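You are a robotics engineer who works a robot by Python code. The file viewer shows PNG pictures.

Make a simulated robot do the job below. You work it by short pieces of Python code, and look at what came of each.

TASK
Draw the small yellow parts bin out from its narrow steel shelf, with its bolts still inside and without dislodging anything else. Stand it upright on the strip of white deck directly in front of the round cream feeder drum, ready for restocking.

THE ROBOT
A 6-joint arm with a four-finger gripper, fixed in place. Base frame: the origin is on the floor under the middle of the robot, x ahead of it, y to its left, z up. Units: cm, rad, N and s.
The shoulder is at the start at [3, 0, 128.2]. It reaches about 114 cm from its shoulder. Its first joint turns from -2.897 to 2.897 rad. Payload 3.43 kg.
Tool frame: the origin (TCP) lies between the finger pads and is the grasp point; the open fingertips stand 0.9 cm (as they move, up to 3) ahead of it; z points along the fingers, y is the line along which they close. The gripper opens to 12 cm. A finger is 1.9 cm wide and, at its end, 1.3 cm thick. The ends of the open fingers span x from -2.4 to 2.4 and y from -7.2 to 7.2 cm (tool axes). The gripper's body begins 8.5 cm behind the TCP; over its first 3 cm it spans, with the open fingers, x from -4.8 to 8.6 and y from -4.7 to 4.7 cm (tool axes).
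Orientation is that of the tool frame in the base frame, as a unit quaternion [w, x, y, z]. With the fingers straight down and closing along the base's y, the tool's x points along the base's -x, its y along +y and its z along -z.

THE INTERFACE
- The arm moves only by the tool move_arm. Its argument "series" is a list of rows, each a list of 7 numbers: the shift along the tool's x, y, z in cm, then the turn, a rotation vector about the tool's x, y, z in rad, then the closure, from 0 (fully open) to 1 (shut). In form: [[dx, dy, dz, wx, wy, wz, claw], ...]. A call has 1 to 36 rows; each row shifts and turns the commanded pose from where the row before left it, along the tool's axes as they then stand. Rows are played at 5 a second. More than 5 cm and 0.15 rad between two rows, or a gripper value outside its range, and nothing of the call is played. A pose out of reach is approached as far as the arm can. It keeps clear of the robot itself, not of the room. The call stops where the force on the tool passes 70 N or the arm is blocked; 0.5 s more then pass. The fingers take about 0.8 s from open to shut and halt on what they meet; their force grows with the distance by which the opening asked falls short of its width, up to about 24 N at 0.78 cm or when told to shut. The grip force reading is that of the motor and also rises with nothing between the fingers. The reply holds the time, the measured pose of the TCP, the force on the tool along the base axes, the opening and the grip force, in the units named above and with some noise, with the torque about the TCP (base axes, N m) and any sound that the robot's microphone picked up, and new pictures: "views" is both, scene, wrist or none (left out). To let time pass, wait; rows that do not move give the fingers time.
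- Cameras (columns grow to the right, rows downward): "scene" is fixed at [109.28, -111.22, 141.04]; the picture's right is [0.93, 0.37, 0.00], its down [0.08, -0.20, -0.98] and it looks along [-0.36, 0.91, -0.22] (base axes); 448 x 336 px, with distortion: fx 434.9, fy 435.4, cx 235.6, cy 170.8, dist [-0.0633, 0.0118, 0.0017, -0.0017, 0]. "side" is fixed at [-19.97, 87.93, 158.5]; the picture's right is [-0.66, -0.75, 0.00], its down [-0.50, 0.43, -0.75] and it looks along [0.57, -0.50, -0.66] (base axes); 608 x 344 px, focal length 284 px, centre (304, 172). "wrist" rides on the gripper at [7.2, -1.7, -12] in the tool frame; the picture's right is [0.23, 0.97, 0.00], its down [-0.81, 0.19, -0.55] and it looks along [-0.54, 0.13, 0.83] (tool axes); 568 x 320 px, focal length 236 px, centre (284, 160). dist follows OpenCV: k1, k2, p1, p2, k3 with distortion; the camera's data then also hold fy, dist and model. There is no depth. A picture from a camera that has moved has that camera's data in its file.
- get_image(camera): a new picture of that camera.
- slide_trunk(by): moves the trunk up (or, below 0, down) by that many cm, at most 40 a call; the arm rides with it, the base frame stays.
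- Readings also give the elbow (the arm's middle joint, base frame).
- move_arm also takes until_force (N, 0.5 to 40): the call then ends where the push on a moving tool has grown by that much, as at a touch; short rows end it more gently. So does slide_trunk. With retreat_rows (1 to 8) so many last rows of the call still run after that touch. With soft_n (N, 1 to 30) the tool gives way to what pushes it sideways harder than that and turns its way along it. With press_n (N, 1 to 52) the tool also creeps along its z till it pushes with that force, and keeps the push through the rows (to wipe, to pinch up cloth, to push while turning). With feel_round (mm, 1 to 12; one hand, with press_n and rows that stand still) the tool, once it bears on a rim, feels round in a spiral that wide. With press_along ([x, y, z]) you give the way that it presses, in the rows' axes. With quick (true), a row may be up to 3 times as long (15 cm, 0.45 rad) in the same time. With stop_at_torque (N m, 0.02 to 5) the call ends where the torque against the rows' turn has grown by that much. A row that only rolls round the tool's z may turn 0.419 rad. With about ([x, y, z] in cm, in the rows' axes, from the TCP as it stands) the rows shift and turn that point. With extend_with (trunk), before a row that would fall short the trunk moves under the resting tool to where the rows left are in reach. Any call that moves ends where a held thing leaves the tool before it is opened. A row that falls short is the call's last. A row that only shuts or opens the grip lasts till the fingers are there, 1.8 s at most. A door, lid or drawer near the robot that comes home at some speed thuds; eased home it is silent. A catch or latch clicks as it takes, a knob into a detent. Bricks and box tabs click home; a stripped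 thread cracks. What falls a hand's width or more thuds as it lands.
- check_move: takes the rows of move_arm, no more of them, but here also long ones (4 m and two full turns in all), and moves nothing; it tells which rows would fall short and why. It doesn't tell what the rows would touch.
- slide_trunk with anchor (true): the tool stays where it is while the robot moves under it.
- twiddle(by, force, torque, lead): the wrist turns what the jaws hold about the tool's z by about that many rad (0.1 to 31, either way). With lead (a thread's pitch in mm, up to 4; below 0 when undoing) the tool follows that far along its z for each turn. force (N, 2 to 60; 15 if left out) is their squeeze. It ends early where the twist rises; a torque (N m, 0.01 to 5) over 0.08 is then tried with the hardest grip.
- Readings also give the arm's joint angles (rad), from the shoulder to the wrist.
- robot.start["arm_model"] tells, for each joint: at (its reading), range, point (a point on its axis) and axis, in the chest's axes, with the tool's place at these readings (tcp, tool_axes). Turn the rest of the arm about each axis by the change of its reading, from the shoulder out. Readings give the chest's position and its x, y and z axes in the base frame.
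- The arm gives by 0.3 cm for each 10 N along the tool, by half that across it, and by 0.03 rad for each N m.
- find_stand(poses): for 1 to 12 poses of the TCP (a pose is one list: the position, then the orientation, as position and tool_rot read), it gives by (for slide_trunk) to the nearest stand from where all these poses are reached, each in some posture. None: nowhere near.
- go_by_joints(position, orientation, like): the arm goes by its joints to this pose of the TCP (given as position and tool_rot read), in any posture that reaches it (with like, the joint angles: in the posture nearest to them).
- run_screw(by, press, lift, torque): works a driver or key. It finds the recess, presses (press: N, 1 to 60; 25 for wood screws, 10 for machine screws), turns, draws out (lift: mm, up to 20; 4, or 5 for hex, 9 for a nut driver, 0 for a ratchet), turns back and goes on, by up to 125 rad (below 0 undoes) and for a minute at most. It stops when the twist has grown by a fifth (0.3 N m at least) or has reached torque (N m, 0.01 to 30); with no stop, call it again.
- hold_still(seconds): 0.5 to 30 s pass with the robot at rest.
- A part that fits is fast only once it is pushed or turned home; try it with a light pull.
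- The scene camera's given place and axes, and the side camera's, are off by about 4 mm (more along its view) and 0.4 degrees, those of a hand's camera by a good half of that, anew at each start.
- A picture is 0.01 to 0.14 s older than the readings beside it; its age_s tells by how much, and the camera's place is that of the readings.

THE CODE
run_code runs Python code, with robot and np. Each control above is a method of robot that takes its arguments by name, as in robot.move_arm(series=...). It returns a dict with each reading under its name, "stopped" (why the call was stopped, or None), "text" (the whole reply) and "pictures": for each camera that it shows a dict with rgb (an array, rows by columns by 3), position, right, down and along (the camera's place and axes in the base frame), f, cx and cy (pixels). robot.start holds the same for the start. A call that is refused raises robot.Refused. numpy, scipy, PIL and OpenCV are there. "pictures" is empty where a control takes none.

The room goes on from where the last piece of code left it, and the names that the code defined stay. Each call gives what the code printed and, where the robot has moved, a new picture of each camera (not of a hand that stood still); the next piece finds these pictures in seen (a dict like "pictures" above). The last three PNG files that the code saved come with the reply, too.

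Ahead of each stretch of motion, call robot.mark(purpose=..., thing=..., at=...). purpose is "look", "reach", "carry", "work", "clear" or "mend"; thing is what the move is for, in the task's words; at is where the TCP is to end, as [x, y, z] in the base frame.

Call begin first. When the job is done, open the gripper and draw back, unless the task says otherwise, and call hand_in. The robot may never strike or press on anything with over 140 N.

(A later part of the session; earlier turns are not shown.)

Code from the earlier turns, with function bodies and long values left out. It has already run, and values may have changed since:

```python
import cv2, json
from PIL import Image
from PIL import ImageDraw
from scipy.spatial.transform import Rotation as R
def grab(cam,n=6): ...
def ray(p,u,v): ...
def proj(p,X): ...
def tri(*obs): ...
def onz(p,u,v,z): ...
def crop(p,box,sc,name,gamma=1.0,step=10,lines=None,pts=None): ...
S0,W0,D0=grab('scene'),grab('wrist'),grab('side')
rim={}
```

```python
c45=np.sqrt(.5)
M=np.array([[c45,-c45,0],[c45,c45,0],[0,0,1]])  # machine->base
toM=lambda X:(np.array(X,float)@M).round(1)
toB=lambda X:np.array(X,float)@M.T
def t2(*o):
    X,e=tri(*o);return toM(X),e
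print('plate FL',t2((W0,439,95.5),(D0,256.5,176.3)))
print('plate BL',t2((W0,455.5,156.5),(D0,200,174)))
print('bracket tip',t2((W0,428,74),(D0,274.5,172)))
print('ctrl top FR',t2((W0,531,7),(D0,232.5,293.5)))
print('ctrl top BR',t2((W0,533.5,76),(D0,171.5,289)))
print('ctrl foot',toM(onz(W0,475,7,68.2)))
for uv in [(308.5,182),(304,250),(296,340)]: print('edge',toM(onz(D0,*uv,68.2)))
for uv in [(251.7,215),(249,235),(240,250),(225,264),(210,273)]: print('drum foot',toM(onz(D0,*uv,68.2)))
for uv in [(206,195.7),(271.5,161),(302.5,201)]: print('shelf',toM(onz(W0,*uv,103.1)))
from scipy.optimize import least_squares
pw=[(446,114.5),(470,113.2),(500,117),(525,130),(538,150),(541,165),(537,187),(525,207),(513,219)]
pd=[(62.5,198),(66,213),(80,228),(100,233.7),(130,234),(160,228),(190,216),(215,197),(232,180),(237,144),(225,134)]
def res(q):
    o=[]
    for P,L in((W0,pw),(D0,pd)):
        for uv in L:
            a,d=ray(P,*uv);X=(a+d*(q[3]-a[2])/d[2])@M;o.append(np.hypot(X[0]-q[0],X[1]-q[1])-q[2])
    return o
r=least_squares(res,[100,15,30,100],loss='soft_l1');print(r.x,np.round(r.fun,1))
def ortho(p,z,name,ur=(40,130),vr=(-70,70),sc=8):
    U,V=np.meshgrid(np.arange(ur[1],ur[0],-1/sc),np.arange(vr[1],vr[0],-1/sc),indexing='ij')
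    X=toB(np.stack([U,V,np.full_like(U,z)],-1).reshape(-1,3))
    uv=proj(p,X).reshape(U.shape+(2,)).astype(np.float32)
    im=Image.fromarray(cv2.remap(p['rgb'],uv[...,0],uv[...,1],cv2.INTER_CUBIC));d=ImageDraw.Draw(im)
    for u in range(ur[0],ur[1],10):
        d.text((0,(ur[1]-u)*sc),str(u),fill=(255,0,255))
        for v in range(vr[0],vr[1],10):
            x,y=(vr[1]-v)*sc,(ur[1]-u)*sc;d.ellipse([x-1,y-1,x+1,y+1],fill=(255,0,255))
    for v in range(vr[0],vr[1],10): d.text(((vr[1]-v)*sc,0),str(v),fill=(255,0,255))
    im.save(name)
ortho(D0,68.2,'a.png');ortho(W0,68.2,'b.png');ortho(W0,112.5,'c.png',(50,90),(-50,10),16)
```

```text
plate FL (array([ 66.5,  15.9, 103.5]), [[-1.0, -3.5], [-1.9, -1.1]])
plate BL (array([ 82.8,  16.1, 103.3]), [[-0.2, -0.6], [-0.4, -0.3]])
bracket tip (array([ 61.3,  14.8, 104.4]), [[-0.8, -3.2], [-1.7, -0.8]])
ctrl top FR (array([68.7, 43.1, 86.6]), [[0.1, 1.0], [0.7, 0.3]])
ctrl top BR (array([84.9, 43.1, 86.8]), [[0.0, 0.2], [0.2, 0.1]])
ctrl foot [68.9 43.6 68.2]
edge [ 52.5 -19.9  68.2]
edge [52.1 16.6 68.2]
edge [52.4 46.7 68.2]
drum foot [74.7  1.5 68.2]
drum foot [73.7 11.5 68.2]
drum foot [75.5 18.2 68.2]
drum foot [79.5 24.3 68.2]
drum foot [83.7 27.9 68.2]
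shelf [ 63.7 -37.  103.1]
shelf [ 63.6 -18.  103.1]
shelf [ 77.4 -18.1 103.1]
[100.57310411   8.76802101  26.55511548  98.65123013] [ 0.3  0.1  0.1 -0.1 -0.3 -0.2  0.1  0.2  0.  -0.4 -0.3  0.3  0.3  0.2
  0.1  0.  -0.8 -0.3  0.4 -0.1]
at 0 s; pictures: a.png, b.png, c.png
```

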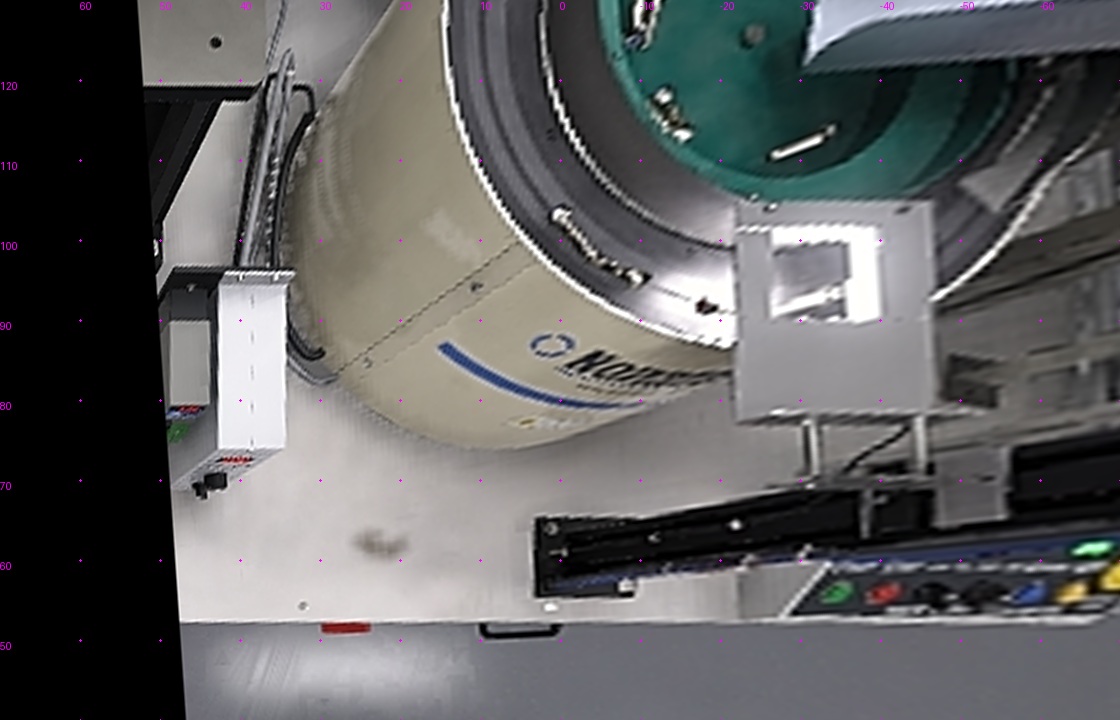

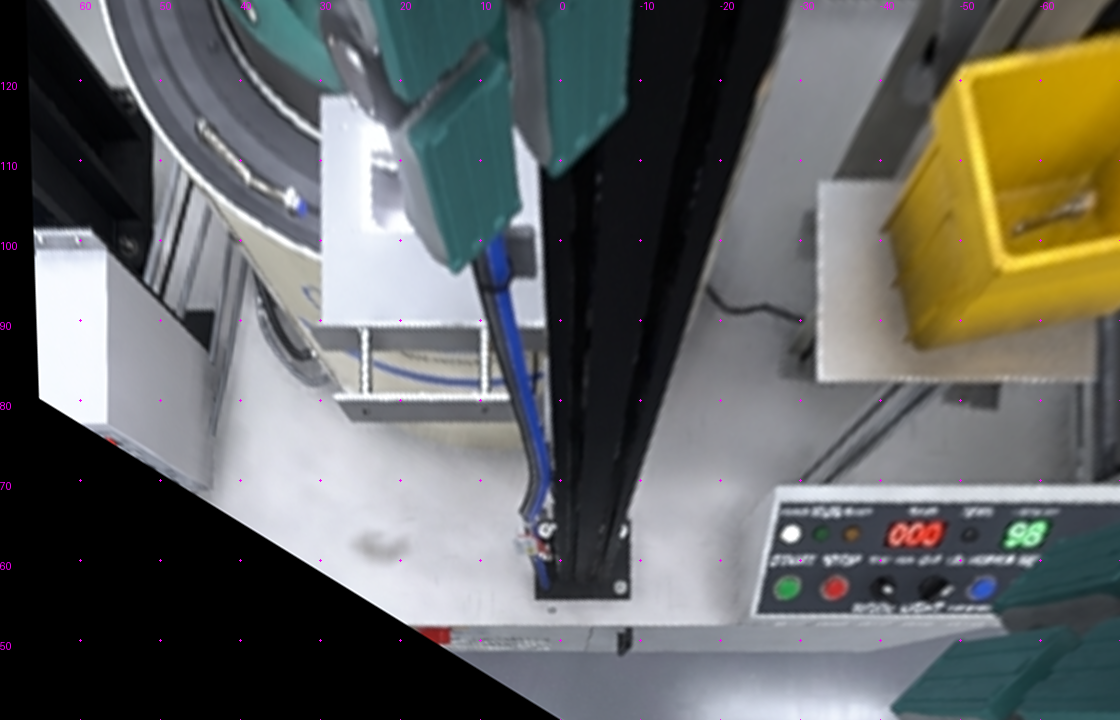

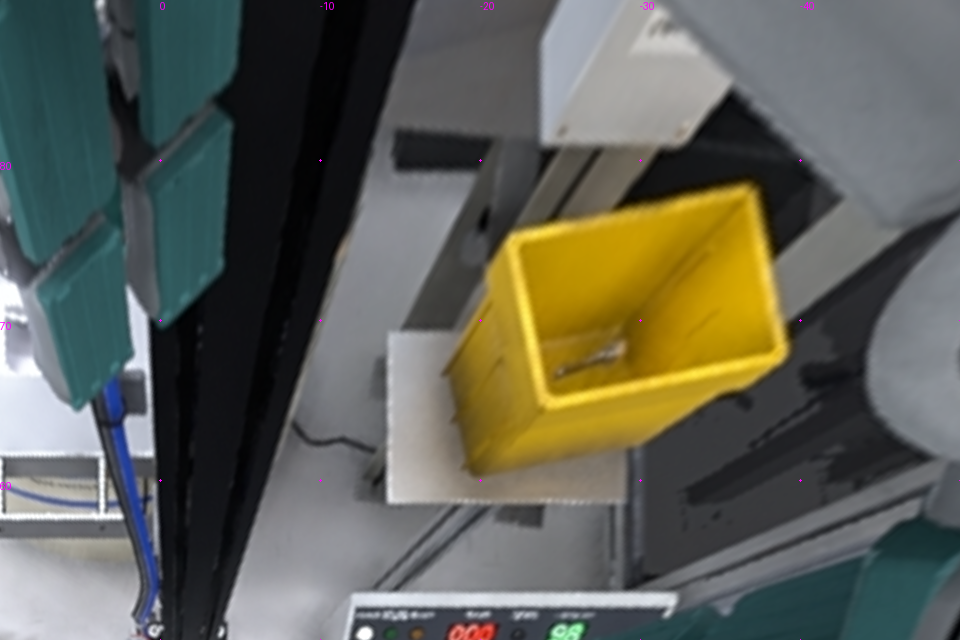

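```python
from scipy.interpolate import PchipInterpolator, CubicSpline
from scipy.spatial.transform import Slerp
def q2R(q): return R.from_quat([q[1],q[2],q[3],q[0]])
def R2q(r): x,y,z,w=r.as_quat(); return [w,x,y,z]
def toolR(yawM,tilt):
    # closing axis y at yawM (deg) from the machine's depth axis; wrist leans toward tool +x (left) by tilt
    a=np.radians(45+yawM); y=np.array([np.cos(a),np.sin(a),0]); z=np.array([0,0,-1.]); x=np.cross(y,z)
    return R.from_matrix(np.stack([x,y,z],1))*R.from_rotvec([0,-np.radians(tilt),0])
def rows_from(p0,r0,poses):
    rows=[];p=np.array(p0,float);r=r0
    for P,Q,c in poses:
        rows.append([*map(float,r.inv().apply(P-p)),*map(float,(r.inv()*Q).as_rotvec()),float(np.clip(c,0,1))]);p=np.array(P,float);r=Q
    return rows
st=robot.start
p0=np.array(st['position']);r0=q2R(st['tool_rot'])
TILT=22
Rg=toolR(11,TILT);Rp=toolR(0,TILT)
print(toM(Rg.apply([0,0,-24.3])))
way=[(toB([50,-22,128]),toolR(25,12),.6),(toB([66,-29,119]),Rg,.6),(toB([66.3,-31.5,111.5]),Rg,.6),(toB([66.3,-31.5,114]),Rg,1),(toB([48,-29,114]),Rg,1),(toB([39,-16,108]),Rp,1),(toB([38,0,98]),Rp,1),(toB([41,14,88]),Rp,1),(toB([50,16,82]),Rp,1),(toB([58,15,80]),Rp,1),(toB([58,15,76.5]),Rp,1)]
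print(robot.check_move(series=rows_from(p0,r0,way))['text'])
print(robot.find_stand(poses=[[*map(float,P),*map(float,R2q(Q))] for P,Q,c in way])['text'])
def onv(p,a,b,v):
    o,d=ray(p,a,b);o=o@M;d=d@M;return (o+d*(v-o[1])/d[1]).round(1)
for uv in [(293.5,20),(295,90),(296,150),(296,200)]: print('cable',onv(D0,*uv,2))
```

```text
[-1.7  8.9 22.5]
would fall short: row 7, 8, 9, 10, 11 (row 7: the arm would meet the robot's body; short by 17.3 cm and 0.0 rad; another posture of the arm reaches the last pose; with extend_with the robot looks for a place from which the rows are in reach)
by: None
cable [ 55.6   2.  141.3]
cable [ 55.6   2.  123.7]
cable [ 55.7   2.  102.9]
cable [56.1  2.  79.1]
at 0 s; pictures: scene, wrist, side
```

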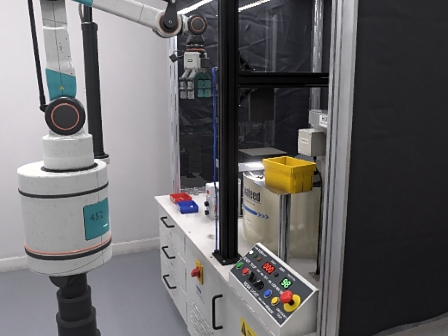

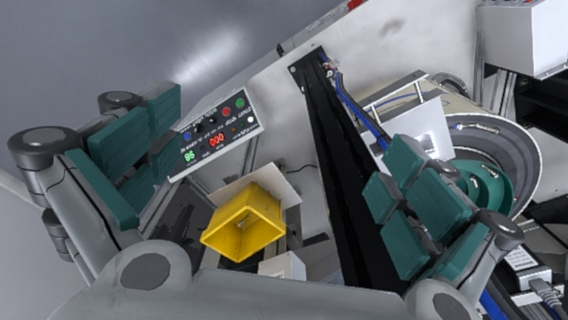

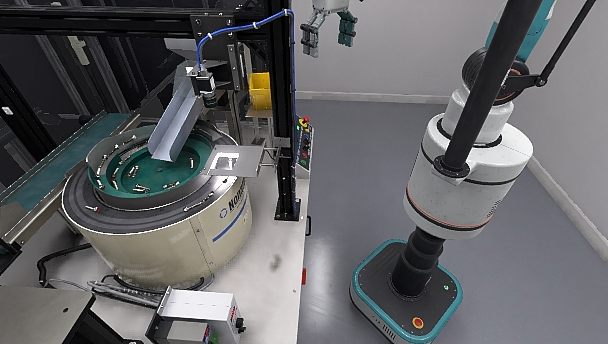

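```python
def fs(ws): 
    r=robot.find_stand(poses=[[*map(float,P),*map(float,R2q(Q))] for P,Q,*_ in ws]);return r['text']
for w in way: print(toM(w[0]),fs([w]))
for u in (38,41,44):
    for z in (122,116,110,104,98,90):
        print(u,z,fs([(toB([u,0,z]),Rp)]), '|',robot.check_move(series=rows_from(p0,r0,[(toB([u,0,z]),Rp,1)]))['text'][:150])
```

```text
[ 50. -22. 128.] by: 0.0
[ 66. -29. 119.] by: 0.0
[ 66.3 -31.5 111.5] by: 0.0
[ 66.3 -31.5 114. ] by: 0.0
[ 48. -29. 114.] by: 0.0
[ 39. -16. 108.] by: 0.0
[38.  0. 98.] by: -20.0
[41. 14. 88.] by: None
[50. 16. 82.] by: -10.0
[58. 15. 80.] by: 0.0
[58.  15.  76.5] by: 0.0
38 122 by: 0.0 | every row is in reach
38 116 by: 0.0 | every row is in reach
38 110 by: -10.0 | would fall short: row 1 (row 1: the arm would meet the robot's body; short by 1.7 cm and 0.052 rad; the last pose is in reach with the trunk moved by 
38 104 by: -10.0 | would fall short: row 1 (row 1: the arm would meet the robot's body; short by 7.6 cm and 0.209 rad; the last pose is in reach with the trunk moved by 
38 98 by: -20.0 | would fall short: row 1 (row 1: the arm would meet the robot's body; short by 13.5 cm and 0.314 rad; the last pose is in reach with the trunk moved by
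38 90 by: None | would fall short: row 1 (row 1: the arm would meet the robot's body; short by 21.4 cm and 0.419 rad; the last pose is in reach with the trunk moved by
41 122 by: 0.0 | every row is in reach
41 116 by: 0.0 | every row is in reach
41 110 by: -10.0 | would fall short: row 1 (row 1: the arm would meet the robot's body; short by 3.0 cm and 0.105 rad; the last pose is in reach with the trunk moved by 
41 104 by: -10.0 | would fall short: row 1 (row 1: the arm would meet the robot's body; short by 8.5 cm and 0.244 rad; the last pose is in reach with the trunk moved by 
41 98 by: -20.0 | would fall short: row 1 (row 1: the arm would meet the robot's body; short by 14.1 cm and 0.349 rad; the last pose is in reach with the trunk moved by
41 90 by: None | would fall short: row 1 (row 1: the arm would meet the robot's body; short by 21.9 cm and 0.419 rad; the last pose is in reach with the trunk moved by
44 122 by: 0.0 | every row is in reach
44 116 by: 0.0 | every row is in reach
44 110 by: -10.0 | would fall short: row 1 (row 1: the arm would meet the robot's body; short by 4.2 cm and 0.157 rad; the last pose is in reach with the trunk moved by 
44 104 by: 0.0 | would fall short: row 1 (row 1: the arm would meet the robot's body; short by 9.5 cm and 0.262 rad; the last pose is in reach with the trunk moved by 
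44 98 by: -20.0 | would fall short: row 1 (row 1: the arm would meet the robot's body; short by 15.0 cm and 0.367 rad; the last pose is in reach with the trunk moved by
44 90 by: None | would fall short: row 1 (row 1: the arm would meet the robot's body; short by 22.6 cm and 0.436 rad; no clear posture reaches the last pose from here;
at 0 s; pictures: scene, wrist, side
```

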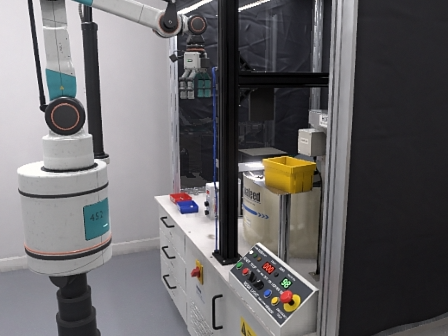

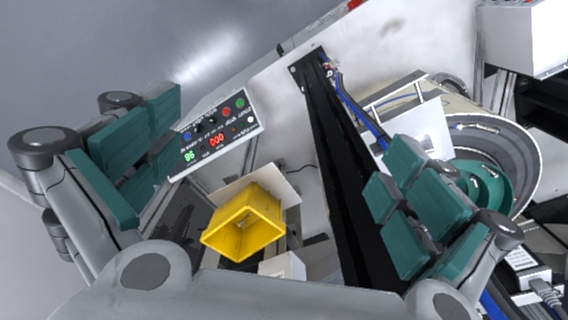

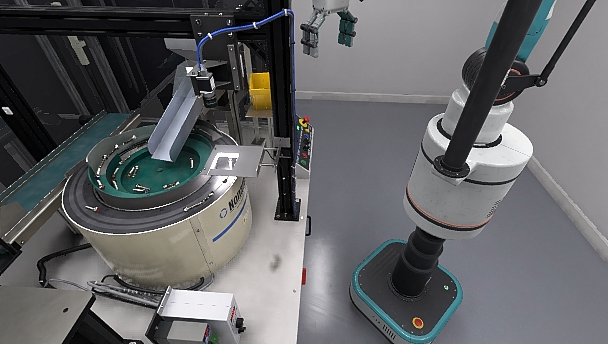

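```python
print('mast foot',tri((S0,101,156),(D0,452,167)))
import re,time
def chk(ws,p=None,r=None):
    return robot.check_move(series=rows_from(p0 if p is None else p,r0 if r is None else r,ws))['text']
t=time.time()
zs=list(range(130,72,-3))
for az in (50,55,60,65,70,75):
    for rad in (38,46,54,62):
        P=lambda z:np.array([3+rad*np.cos(np.radians(az)),rad*np.sin(np.radians(az)),z])
        tx=chk([(P(z),toolR(0,0),1) for z in zs])
        m=re.search(r'short: row ([\d, ]+)',tx)
        print(az,rad,toM(P(0))[:2],[zs[int(i)-1] for i in m.group(1).split(',')] if m else 'ok', tx[tx.find('('):][:60] if m else '')
print(time.time()-t)
```

```text
mast foot (array([ -2. ,  22.5, 110.6]), [[-2.5, -1.0], [-4.3, 0.8]])
50 38 [40.   1.2] [106, 103, 100, 97, 94, 91, 88, 85, 82, 79, 76, 73] (row 9: the arm would meet the robot's body; short by 2.9 cm
50 46 [47.9  1.9] [112, 109, 106, 103, 100, 97, 94, 91, 88, 85, 82, 79, 76, 73] (row 7: the arm would meet the robot's body; short by 2.1 cm
50 54 [55.9  2.6] [121, 118, 115, 112, 109, 106, 103, 100, 97, 94, 91, 88, 85, 82, 79, 76, 73] (row 4: the arm would meet the robot's body; short by 2.0 cm
50 62 [63.9  3.3] [130, 127, 124, 121, 118, 115, 112, 109, 106, 103, 100, 97, 94, 91, 88, 85, 82, 79, 76, 73] (row 1: the arm would meet the robot's body; short by 6.5 cm
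55 38 [39.5  4.5] [109, 106, 103, 100, 97, 94, 91, 88, 85, 82, 79, 76, 73] (row 8: the arm would meet the robot's body; short by 0.6 cm
55 46 [47.4  5.9] [112, 109, 106, 103, 100, 97, 94, 91, 88, 85, 82, 79, 76, 73] (row 7: the arm would meet the robot's body; short by 3.0 cm
55 54 [55.3  7.3] [130, 127, 124, 121, 118, 115, 112, 109, 106, 103, 100, 97, 94, 91, 88, 85, 82, 79, 76, 73] (row 1: the arm would meet the robot's body; short by 4.0 cm
55 62 [63.2  8.6] [130, 127, 124, 121, 118, 115, 112, 109, 106, 103, 100, 97, 94, 91, 88, 85, 82, 79, 76, 73] (row 1: the arm would meet the robot's body; short by 10.6 c
60 38 [38.8  7.7] [109, 106, 103, 100, 97, 94, 91, 88, 85, 82, 79, 76, 73] (row 8: the arm would meet the robot's body; short by 1.0 cm
60 46 [46.6  9.8] [115, 112, 109, 106, 103, 100, 97, 94, 91, 88, 85, 82, 79, 76, 73] (row 6: the arm would meet the robot's body; short by 0.5 cm
60 54 [54.3 11.9] [130, 127, 124, 121, 118, 115, 112, 109, 106, 103, 100, 97, 94, 91, 88, 85, 82, 79, 76, 73] (row 1: the arm would meet the robot's body; short by 7.4 cm
60 62 [62.  13.9] [130, 127, 124, 121, 118, 115, 112, 109, 106, 103, 100, 97, 94, 91, 88, 85, 82, 79, 76, 73] (row 1: the arm would meet the robot's body; short by 14.1 c
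65 38 [37.8 10.9] [109, 106, 103, 100, 97, 94, 91, 88, 85, 82, 79, 76, 73] (row 8: the arm would meet the robot's body; short by 1.1 cm
65 46 [45.3 13.6] [130, 127, 118, 115, 112, 109, 106, 103, 100, 97, 94, 91, 88, 85, 82, 79, 76, 73] (row 1: the arm would meet the robot's body; short by 3.0 cm
65 54 [52.9 16.3] [130, 127, 124, 121, 118, 115, 112, 109, 106, 103, 100, 97, 94, 91, 88, 85, 82, 79, 76, 73] (row 1: the arm would meet the robot's body; short by 11.0 c
65 62 [60.4 19.1] [130, 127, 124, 121, 118, 115, 112, 109, 106, 103, 100, 97, 94, 91, 88, 85, 82, 79, 76, 73] (row 1: the arm would meet the robot's body; short by 17.4 c
70 38 [36.6 13.9] [109, 106, 103, 100, 97, 94, 91, 88, 85, 82, 79, 76, 73] (row 8: the arm would meet the robot's body; short by 1.8 cm
70 46 [43.8 17.3] [130, 127, 124, 121, 118, 115, 112, 109, 106, 103, 100, 97, 94, 91, 88, 85, 82, 79, 76, 73] (row 1: the arm would meet the robot's body; short by 6.6 cm
70 54 [51.1 20.7] [130, 127, 124, 121, 118, 115, 112, 109, 106, 103, 100, 97, 94, 91, 88, 85, 82, 79, 76, 73] (row 1: the arm would meet the robot's body; short by 14.1 c
70 62 [58.3 24.1] [130, 127, 124, 121, 118, 115, 112, 109, 106, 103, 100, 97, 94, 91, 88, 85, 82, 79, 76, 73] (row 1: the arm would meet the robot's body; short by 20.9 c
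75 38 [35.  16.9] [109, 106, 103, 100, 97, 94, 91, 88, 85, 82, 79, 76, 73] (row 8: the arm would meet the robot's body; short by 2.6 cm
75 46 [42.  20.9] [130, 127, 124, 121, 118, 115, 112, 109, 106, 103, 100, 97, 94, 91, 88, 85, 82, 79, 76, 73] (row 1: the arm would meet the robot's body; short by 9.6 cm
75 54 [48.9 24.9] [130, 127, 124, 121, 118, 115, 112, 109, 106, 103, 100, 97, 94, 91, 88, 85, 82, 79, 76, 73] (row 1: the arm would meet the robot's body; short by 17.4 c
75 62 [55.8 28.9] [130, 127, 124, 121, 118, 115, 112, 109, 106, 103, 100, 97, 94, 91, 88, 85, 82, 79, 76, 73] (row 1: the arm would meet the robot's body; short by 24.3 c
24.07881808280945
at 0 s; pictures: scene, wrist, side
```

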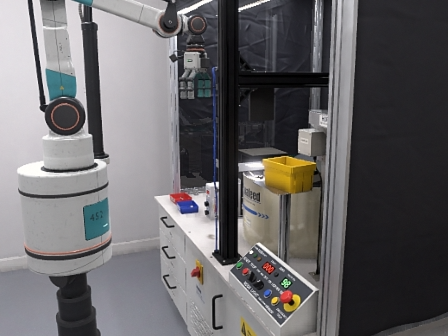

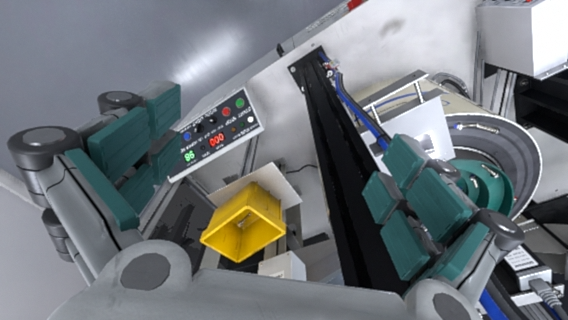

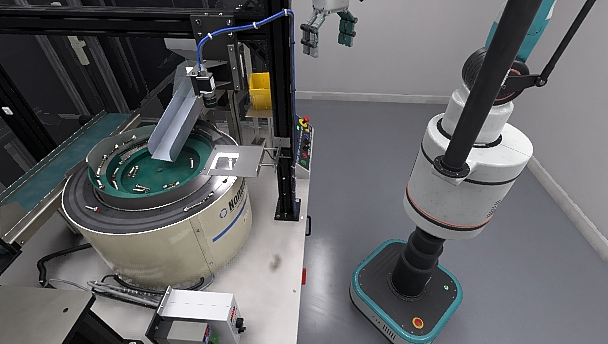

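```python
L1,L2,L3,L4=41.6,38.4,10.0,24.3
def fkw(az,j2,j4,zs=128.2):
    a,b,c=np.radians([az,j2,j4]);r=L1*np.sin(b)+L2*np.sin(c)+L3
    return np.array([3.1+r*np.cos(a),r*np.sin(a),zs+L1*np.cos(b)+L2*np.cos(c)])
def ikw(P,Q,zs=128.2):
    W=np.array(P)+Q.apply([0,0,-L4]);az=np.arctan2(W[1],W[0]-3.1);r=np.hypot(W[0]-3.1,W[1])-L3;h=W[2]-zs;d=np.hypot(r,h)
    j2=np.arctan2(r,h)-np.arccos((L1**2+d*d-L2**2)/(2*L1*d));j4=np.arctan2(r-L1*np.sin(j2),h-L1*np.cos(j2))%(2*np.pi)
    return np.degrees([az,j2,j4]).round(1)
print(ikw(p0,r0),np.degrees(st['joint angles']))
t=time.time()
azs=list(range(21,100,3))
for j2 in (5,10,15,20,25,30,35,40,45,50,60):
    out=[]
    for j4 in (115,135,150,164):
        ws=[(fkw(15,-3,107.5)-[0,0,L4],toolR(0,0),1),(fkw(5,j2/2,(107+j4)/2)-[0,0,L4],toolR(0,0),1),(fkw(5,j2,j4)-[0,0,L4],toolR(0,0),1),(fkw(13,j2,j4)-[0,0,L4],toolR(0,0),1)]
        ws+=[(fkw(a,j2,j4)-[0,0,L4],toolR(0,0),1) for a in azs]
        tx=chk(ws);m=re.search(r'short: row ([\d, ]+)',tx)
        out.append((([-1,-2,-3,-4]+azs)[int(m.group(1).split(',')[0])-1], tx[tx.find('(')+8:][:32]) if m else 'ok')
    print(j2,out)
print(time.time()-t)
```

```text
[ 42.   -2.4 107.8] [-41.71132749  -2.8074932    0.         107.48688237   0.
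  90.01166962  41.71132749]
5 [(60, " the arm would meet the robot's "), (87, " the arm would meet the robot's "), (84, " the arm would meet the robot's "), (78, " the arm would meet the robot's ")]
10 [(54, " the arm would meet the robot's "), (72, " the arm would meet the robot's "), (87, " the arm would meet the robot's "), (78, " the arm would meet the robot's ")]
15 [(51, " the arm would meet the robot's "), (60, " the arm would meet the robot's "), (60, " the arm would meet the robot's "), (60, " the arm would meet the robot's ")]
20 [(45, " the arm would meet the robot's "), (45, " the arm would meet the robot's "), (45, " the arm would meet the robot's "), (45, " the arm would meet the robot's ")]
25 [(42, " the arm would meet the robot's "), (42, " the arm would meet the robot's "), (42, " the arm would meet the robot's "), (42, " the arm would meet the robot's ")]
30 [(48, " the arm would meet the robot's "), (48, " the arm would meet the robot's "), (48, " the arm would meet the robot's "), (51, " the arm would meet the robot's ")]
35 [(72, " the arm would meet the robot's "), (72, " the arm would meet the robot's "), (72, " the arm would meet the robot's "), (72, " the arm would meet the robot's ")]
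40 [(84, " the arm would meet the robot's "), (84, " the arm would meet the robot's "), (84, " the arm would meet the robot's "), (84, " the arm would meet the robot's ")]
45 [(87, " the arm would meet the robot's "), (87, " the arm would meet the robot's "), (87, " the arm would meet the robot's "), (87, " the arm would meet the robot's ")]
50 [(87, " the arm would meet the robot's "), (87, " the arm would meet the robot's "), (87, " the arm would meet the robot's "), (87, " the arm would meet the robot's ")]
60 [(87, " the arm would meet the robot's "), (87, " the arm would meet the robot's "), (87, " the arm would meet the robot's "), (87, " the arm would meet the robot's ")]
41.6674599647522
at 0 s; pictures: scene, wrist, side
```

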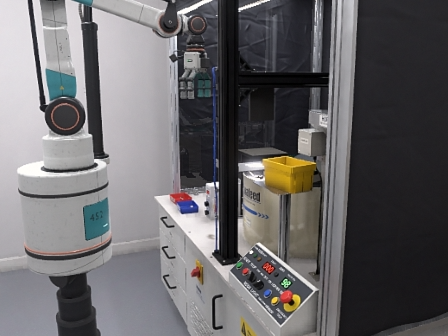

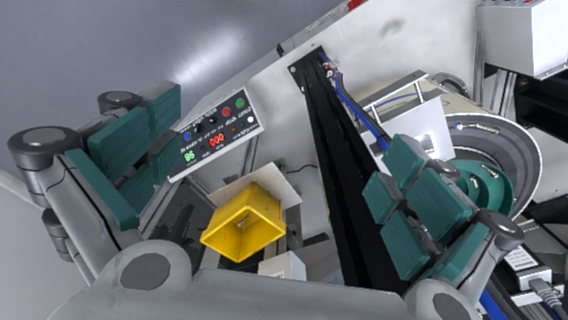

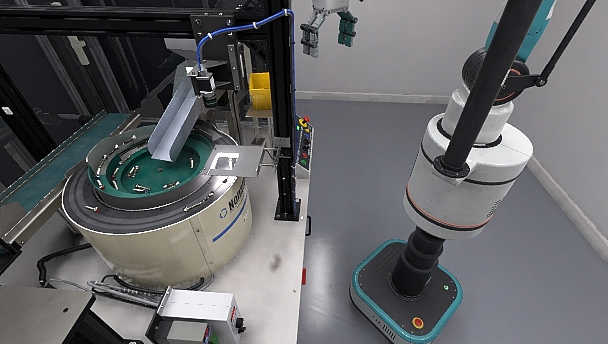

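```python
TILT=25
def W(u,v,z,yaw,tilt=TILT,c=1): return (toB([u,v,z]),toolR(yaw,tilt),c)
def spline(ws,vmax=4.0,wmax=0.12,acc=1.2,v0=0.0,v1=0.0):
    P=np.array([w[0] for w in ws]);r_=ws[0][1]
    RV=np.array([(r_.inv()*w[1]).as_rotvec() for w in ws]);C=np.array([w[2] for w in ws],float)
    s=np.r_[0,np.cumsum(np.maximum(np.linalg.norm(np.diff(P,axis=0),axis=1),1e-3))]
    PM=P@M
    fP,fR,fC=PchipInterpolator(s,PM),PchipInterpolator(s,RV),PchipInterpolator(s,C)
    ss=np.linspace(0,s[-1],1500);pp=fP(ss);rr=R.from_rotvec(fR(ss))
    dl=np.maximum(np.linalg.norm(np.diff(pp,axis=0),axis=1),(rr[:-1].inv()*rr[1:]).magnitude()*vmax/wmax)
    l=np.r_[0,np.cumsum(dl)];lm=(l[1:]+l[:-1])/2
    v=np.minimum(vmax,np.minimum(np.sqrt(v0**2+2*acc*lm),np.sqrt(v1**2+2*acc*(l[-1]-lm))))
    t=np.r_[0,np.cumsum(dl/v)];n=int(np.ceil(t[-1]));sk=np.interp(np.arange(1,n+1)*t[-1]/n,t,ss)
    return [(toB(fP(x)),r_*R.from_rotvec(fR(x)),float(fC(x))) for x in sk]
app=[(p0,r0,0),W(48.5,-16,131,31,9,.4),W(57,-26,125,16,20,.6),W(65.7,-29,118.5,11,25,.6)]
gr=[W(66.3,-31.5,111.5,11)]
car=[W(66,-31.5,113.5,11),W(55,-33,114,5),W(45,-30,112,-15),W(38,-20,105,-40),W(38,-9,103.3,-45),W(37.7,2,102.3,-45),W(40.3,12,99,-30),W(47,16,93,-10),W(54,16,85,0),W(57.7,15.7,79,0),W(57.7,15.7,76,0)]
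out=[W(57.7,17,83,0),W(50,17,92,0),W(44,15,99,0)]
for w in app+gr+car+out: print(toM(w[0]),ikw(w[0],w[1]))
print(chk(app[1:]+gr+car+out))
A=spline(app);print(len(A),chk(A))
for a in A: print(toM(a[0]),round(a[2],2))
```

```text
[ 46.9  -4.5 133.7] [ 42.   -2.4 107.8]
[ 48.5 -16.  131. ] [ 31.6   0.2 112.7]
[ 57. -26. 125.] [ 28.2  17.  121.6]
[ 65.7 -29.  118.5] [ 29.8  33.1 125.9]
[ 66.3 -31.5 111.5] [ 27.8  40.6 133.2]
[ 66.  -31.5 113.5] [ 27.7  38.4 131.1]
[ 55. -33. 114.] [ 23.4  29.  138. ]
[ 45. -30. 112.] [ 23.5  24.9 146.2]
[ 38. -20. 105.] [ 31.8  31.7 162.3]
[ 38.   -9.  103.3] [ 45.6  34.4 165.6]
[ 37.7   2.  102.3] [ 60.   36.7 165.8]
[40.3 12.  99. ] [ 73.1  44.1 164.8]
[47. 16. 93.] [ 76.3  55.1 164.3]
[54. 16. 85.] [ 73.8  67.8 164. ]
[57.7 15.7 79. ] [ 71.9  77.  162.2]
[57.7 15.7 76. ] [ 71.9  80.9 163.1]
[57.7 17.  83. ] [ 73.   72.  159.8]
[50. 17. 92.] [ 76.6  57.2 163. ]
[44. 15. 99.] [ 78.3  44.5 163.6]
every row is in reach
13 every row is in reach
[ 46.9  -5.2 133.6] 0.03
[ 46.9  -7.  133.3] 0.09
[ 47.2  -9.8 132.8] 0.2
[ 47.9 -13.5 131.8] 0.33
[ 48.9 -17.1 130.6] 0.43
[ 50.7 -20.2 129.2] 0.5
[ 53.  -22.9 127.7] 0.56
[ 55.7 -25.2 125.9] 0.59
[ 58.6 -26.8 123.9] 0.6
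[ 61.5 -28.1 121.7] 0.6
[ 63.8 -28.7 120. ] 0.6
[ 65.2 -28.9 118.9] 0.6
[ 65.7 -29.  118.5] 0.6
at 0 s; pictures: scene, wrist, side
```

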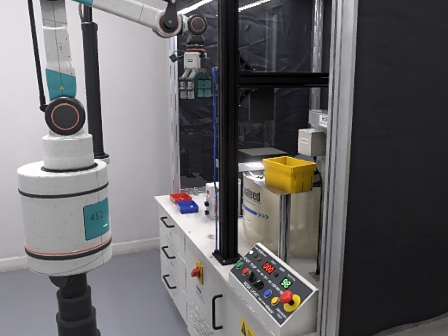

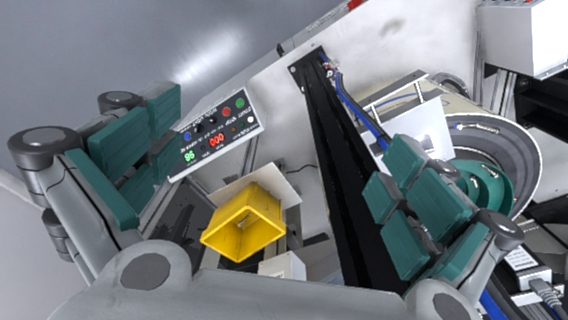

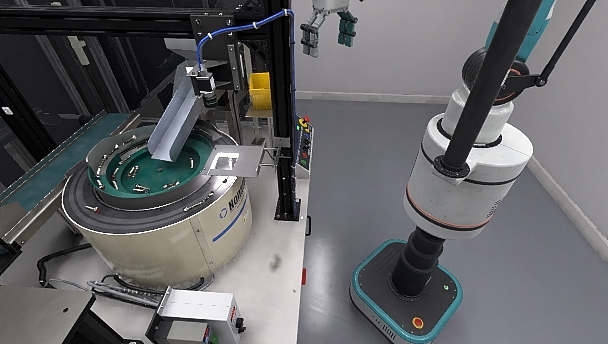

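```python
hand=np.array([[x,y,z] for x in(-4.8,8.6) for y in(-4.7,4.7) for z in(-8.5,-15)]+[[10.5,-1.7,-14]]+[[x,y,-24.3] for x in(-5,5) for y in(-5,5)])
def dpost(X):
    m=np.atleast_2d(X)@M;return np.hypot(np.maximum(0,np.maximum(55.6-m[:,0],m[:,0]-63.5)),np.maximum(0,np.maximum(-5.8-m[:,1],m[:,1]-3.5))).min()
app=[(p0,r0,0),W(48,-17,131,31,8,.45),W(56,-26.5,125,16,19,.6),W(65.8,-28.6,118.5,11,25,.6)]
A=spline(app)
print([round(dpost(a[0]+a[1].apply(hand)),1) for a in A],chk(A))
robot.mark(purpose='reach',thing='small yellow parts bin',at=[float(x) for x in toB([66.4,-31.5,111.5])])
r=robot.move_arm(series=rows_from(p0,r0,A));print(r['text'])
print(toM(r['position']),(q2R(r['tool_rot']).inv()*A[-1][1]).as_rotvec())
S1,W1,D1=grab('scene',3),grab('wrist',3),grab('side',3)
RIM=np.array([[62.6,28.8,112.5],[68.4,37.85,112.5],[81.5,29.2,112.5],[75.4,20,112.5],[62.6,28.8,112.5]])
crop(W1,(0,0,568,320),3,'a.png',step=20,lines=[RIM]);crop(S1,(200,40,345,215),6,'b.png',.75,pts=[r['position']])
```

```text
[np.float64(1.7), np.float64(2.3), np.float64(4.6), np.float64(7.8), np.float64(7.7), np.float64(6.9), np.float64(6.0), np.float64(6.5), np.float64(7.3), np.float64(7.6), np.float64(7.8), np.float64(8.0), np.float64(8.0)] every row is in reach
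clock: 3.7
position: [66.58, 26.45, 118.81]
tool_rot: [0.208, 0.286, 0.933, -0.061]
contact_force: [-0.5, -0.6, -0.5]
ft_torque: [0.0, 0.0, 0.0]
finger_gap: 4.85
gripper_force: 0.1
joint angles: [-0.525, 0.557, 0.0, 2.192, -0.394, 1.379, 1.159]
elbow: [22.02, 11.07, 163.5]
joints allow a turn about the tool's z of: [1.745, -4.014]
trunk travel left (down, up): [-26.9, 27.1]
chest position: [0.32, 0.16, 128.32]
chest axes: [[1.0, 0.0, -0.0029], [0.0, 1.0, -0.002], [0.0029, 0.002, 1.0]]
[ 65.8 -28.4 118.8] [ 0.00452977  0.00079145 -0.00248047]
at 4 s; pictures: scene, wrist, side, a.png, b.png
```

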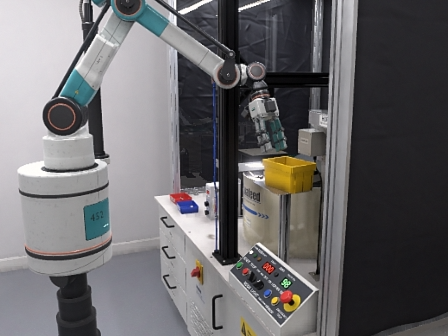

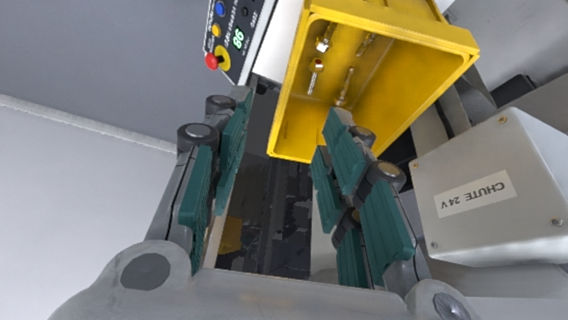

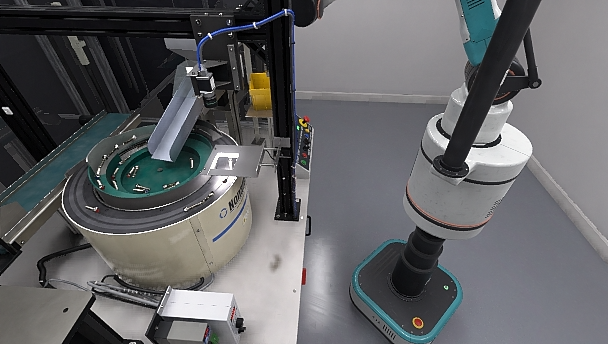

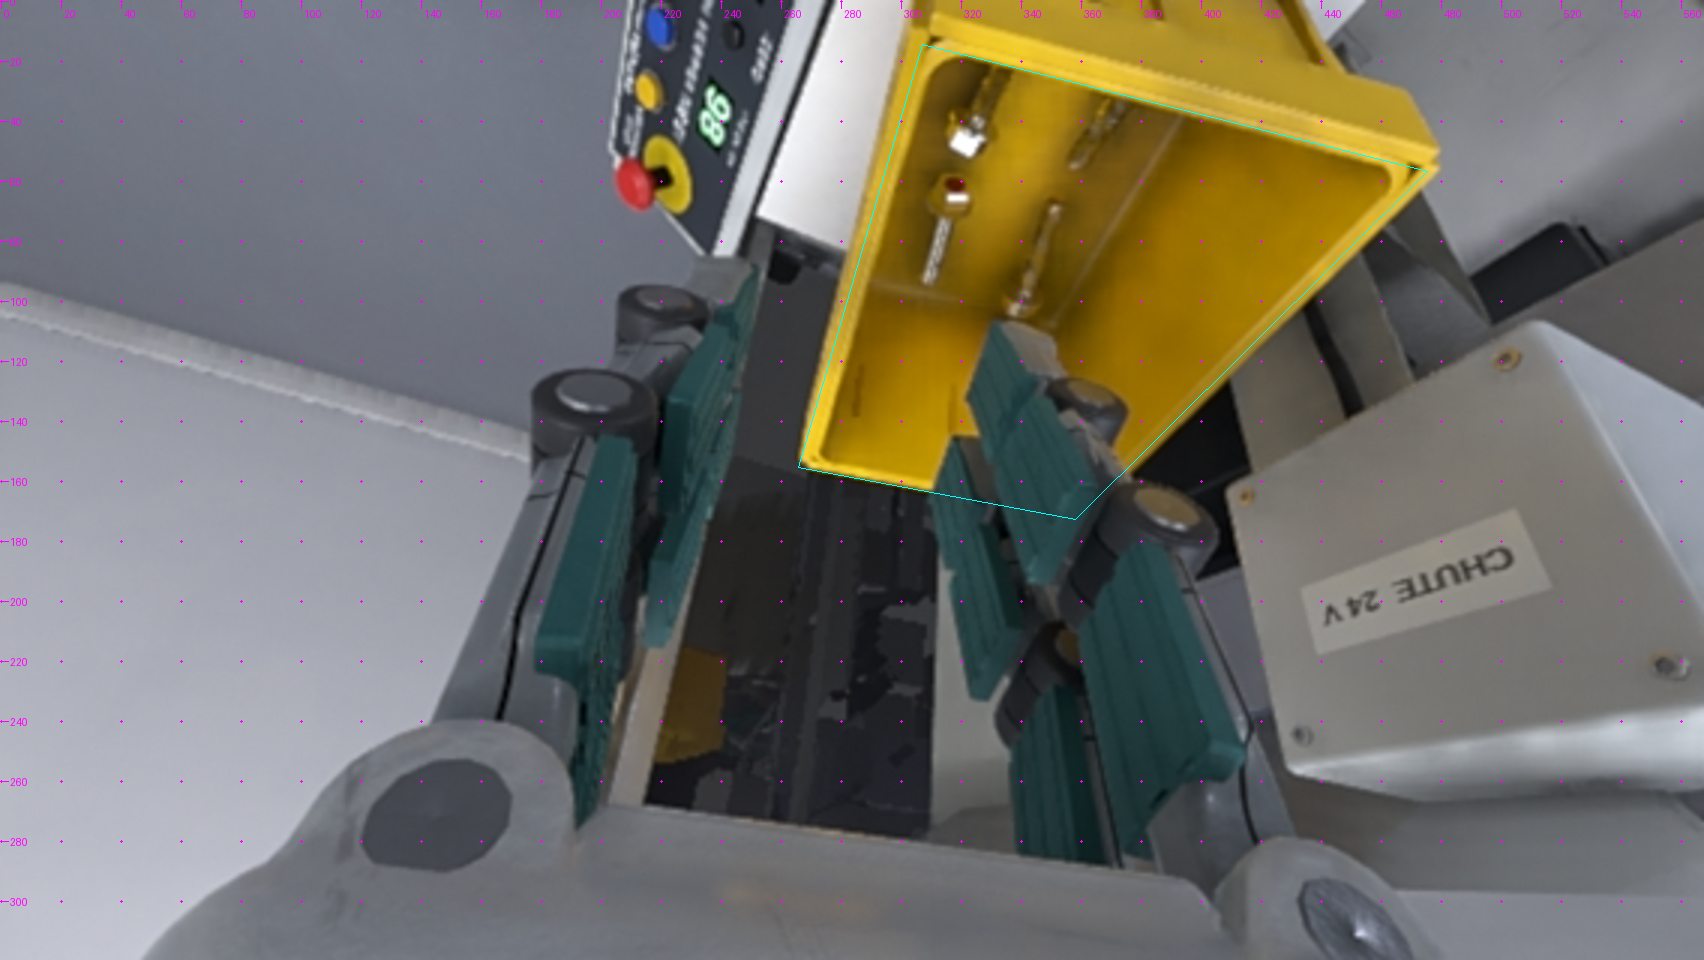

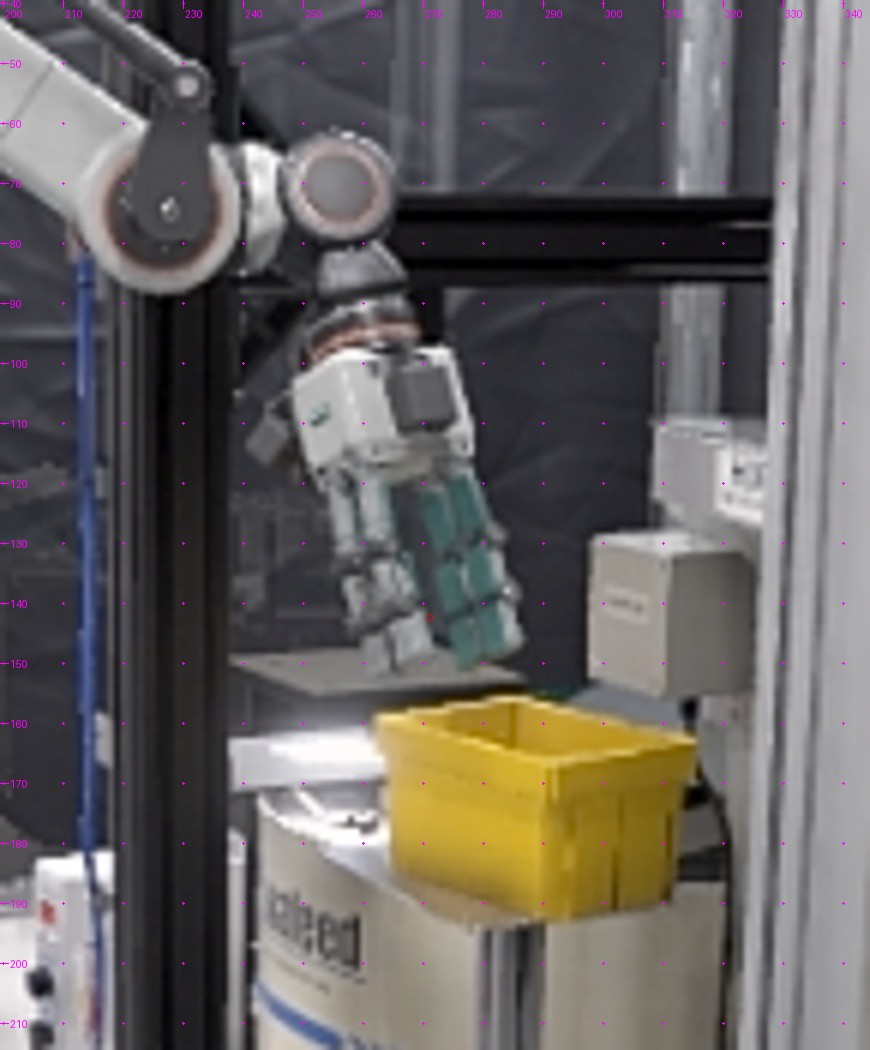

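```python
def onz2(p,u,v,z):
    o,d=ray(p,u,v);return ((o+d*(z-o[2])/d[2])@M).round(2)
print(t2((W1,303.5,8),(S0,262,158.7),(W0,247,204.5)),t2((W1,266.5,155.3),(S0,291.5,166.5),(W0,198.5,240)),t2((W1,481,55),(S0,285,155.3),(W0,285.5,232)))
for uv in [(303.5,8),(266.5,155.3),(481,55),(307,25),(273.5,150)]: print(uv,onz2(W1,*uv,112.6))
crop(W1,(240,0,400,170),7,'a.png',1.2)
```

```text
(array([ 64.6, -23.8, 112.5]), [[2.3, 3.8], [-0.7, 0.3], [0.1, 0.1]]) (array([ 67.5, -39.1, 112.5]), [[-0.2, 0.2], [-0.1, 0.2], [0.2, 0.2]]) (array([ 75.2, -21.4, 112.6]), [[-2.6, 1.1], [-0.1, 0.0], [0.6, 0.1]])
(303.5, 8) [ 64.28 -23.65 112.6 ]
(266.5, 155.3) [ 67.5  -38.97 112.6 ]
(481, 55) [ 75.21 -21.36 112.6 ]
(307, 25) [ 64.89 -24.38 112.6 ]
(273.5, 150) [ 67.81 -37.58 112.6 ]
at 4 s; pictures: a.png
```

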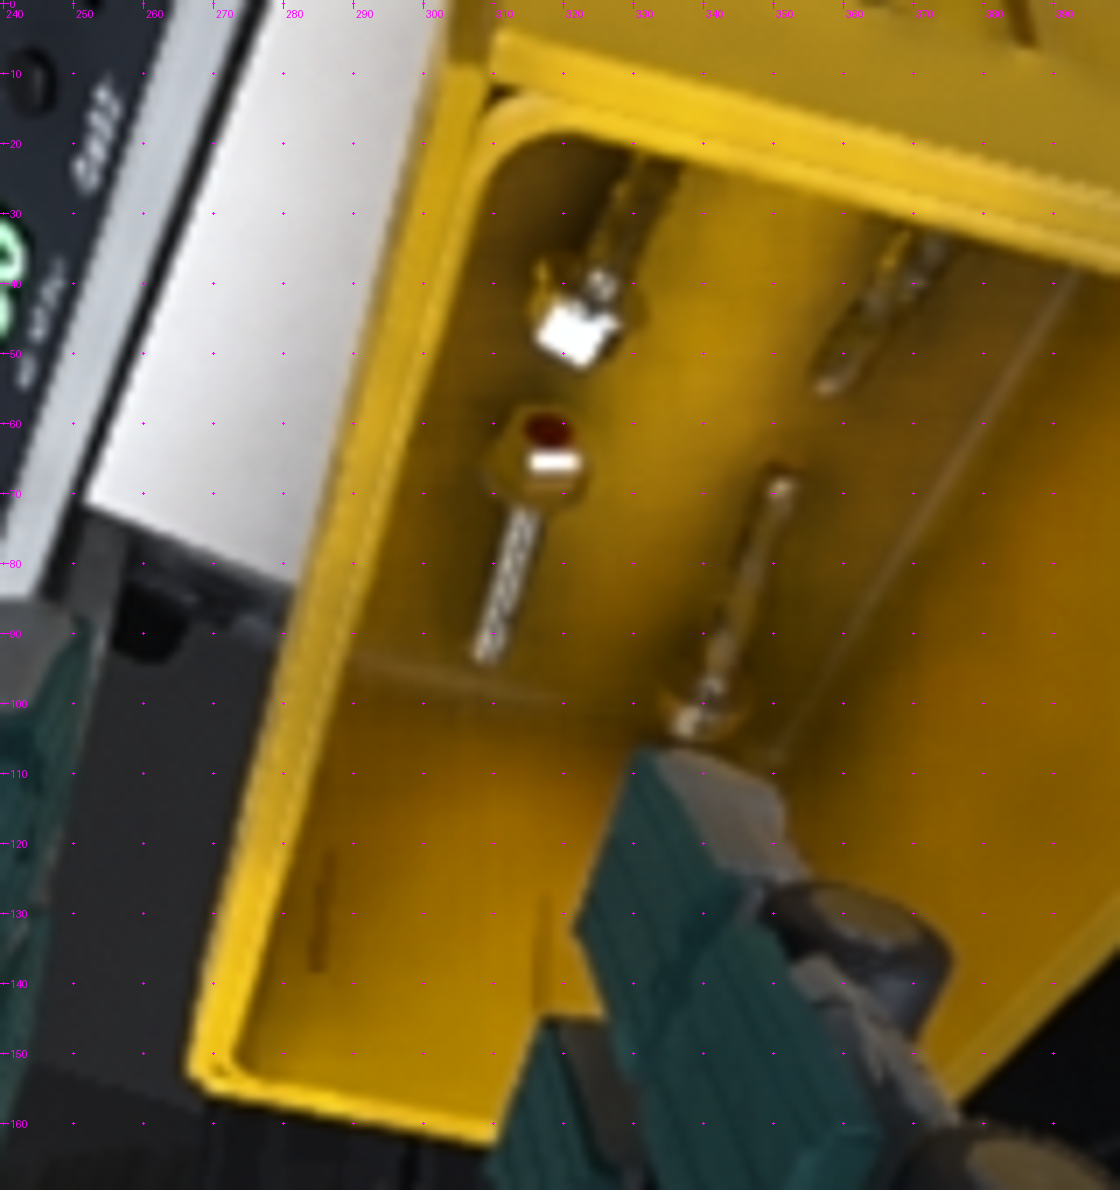

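```python
def cur(r): return np.array(r['position']),q2R(r['tool_rot'])
p,q=cur(r)
G=W(66.17,-31.1,111.9,11.5,25,.68)
A=spline([(p,q,.6),G],vmax=2.0,acc=.8)
robot.mark(purpose='reach',thing='small yellow parts bin',at=[float(x) for x in G[0]])
rows=rows_from(p,q,A)+[[0,0,0,0,0,0,c] for c in (.8,.9,1,1)]
r=robot.move_arm(series=rows);print(r['text']);print(toM(r['position']))
S2,W2=grab('scene',3),grab('wrist',3)
crop(W2,(0,0,568,320),3,'a.png',step=20,lines=[RIM]);crop(S2,(230,95,345,215),8,'b.png',.75,lines=[RIM],pts=[r['position']])
```

```text
clock: 6.8
position: [68.97, 24.66, 111.79]
tool_rot: [0.208, 0.282, 0.935, -0.058]
contact_force: [0.5, 1.4, 2.6]
mean force: [0.36, 0.39, 1.52]
ft_torque: [0.37, -0.24, -0.04]
finger_gap: 0.3
gripper_force: 21.2
joint angles: [-0.482, 0.682, 0.0, 2.323, -0.382, 1.356, 1.11]
elbow: [26.22, 12.39, 160.46]
joints allow a turn about the tool's z of: [1.745, -4.014]
trunk travel left (down, up): [-26.9, 27.1]
chest position: [0.36, 0.17, 128.32]
chest axes: [[1.0, 0.0, -0.0032], [0.0, 1.0, -0.002], [0.0032, 0.002, 1.0]]
[ 66.2 -31.3 111.8]
at 7 s; pictures: scene, wrist, side, a.png, b.png
```

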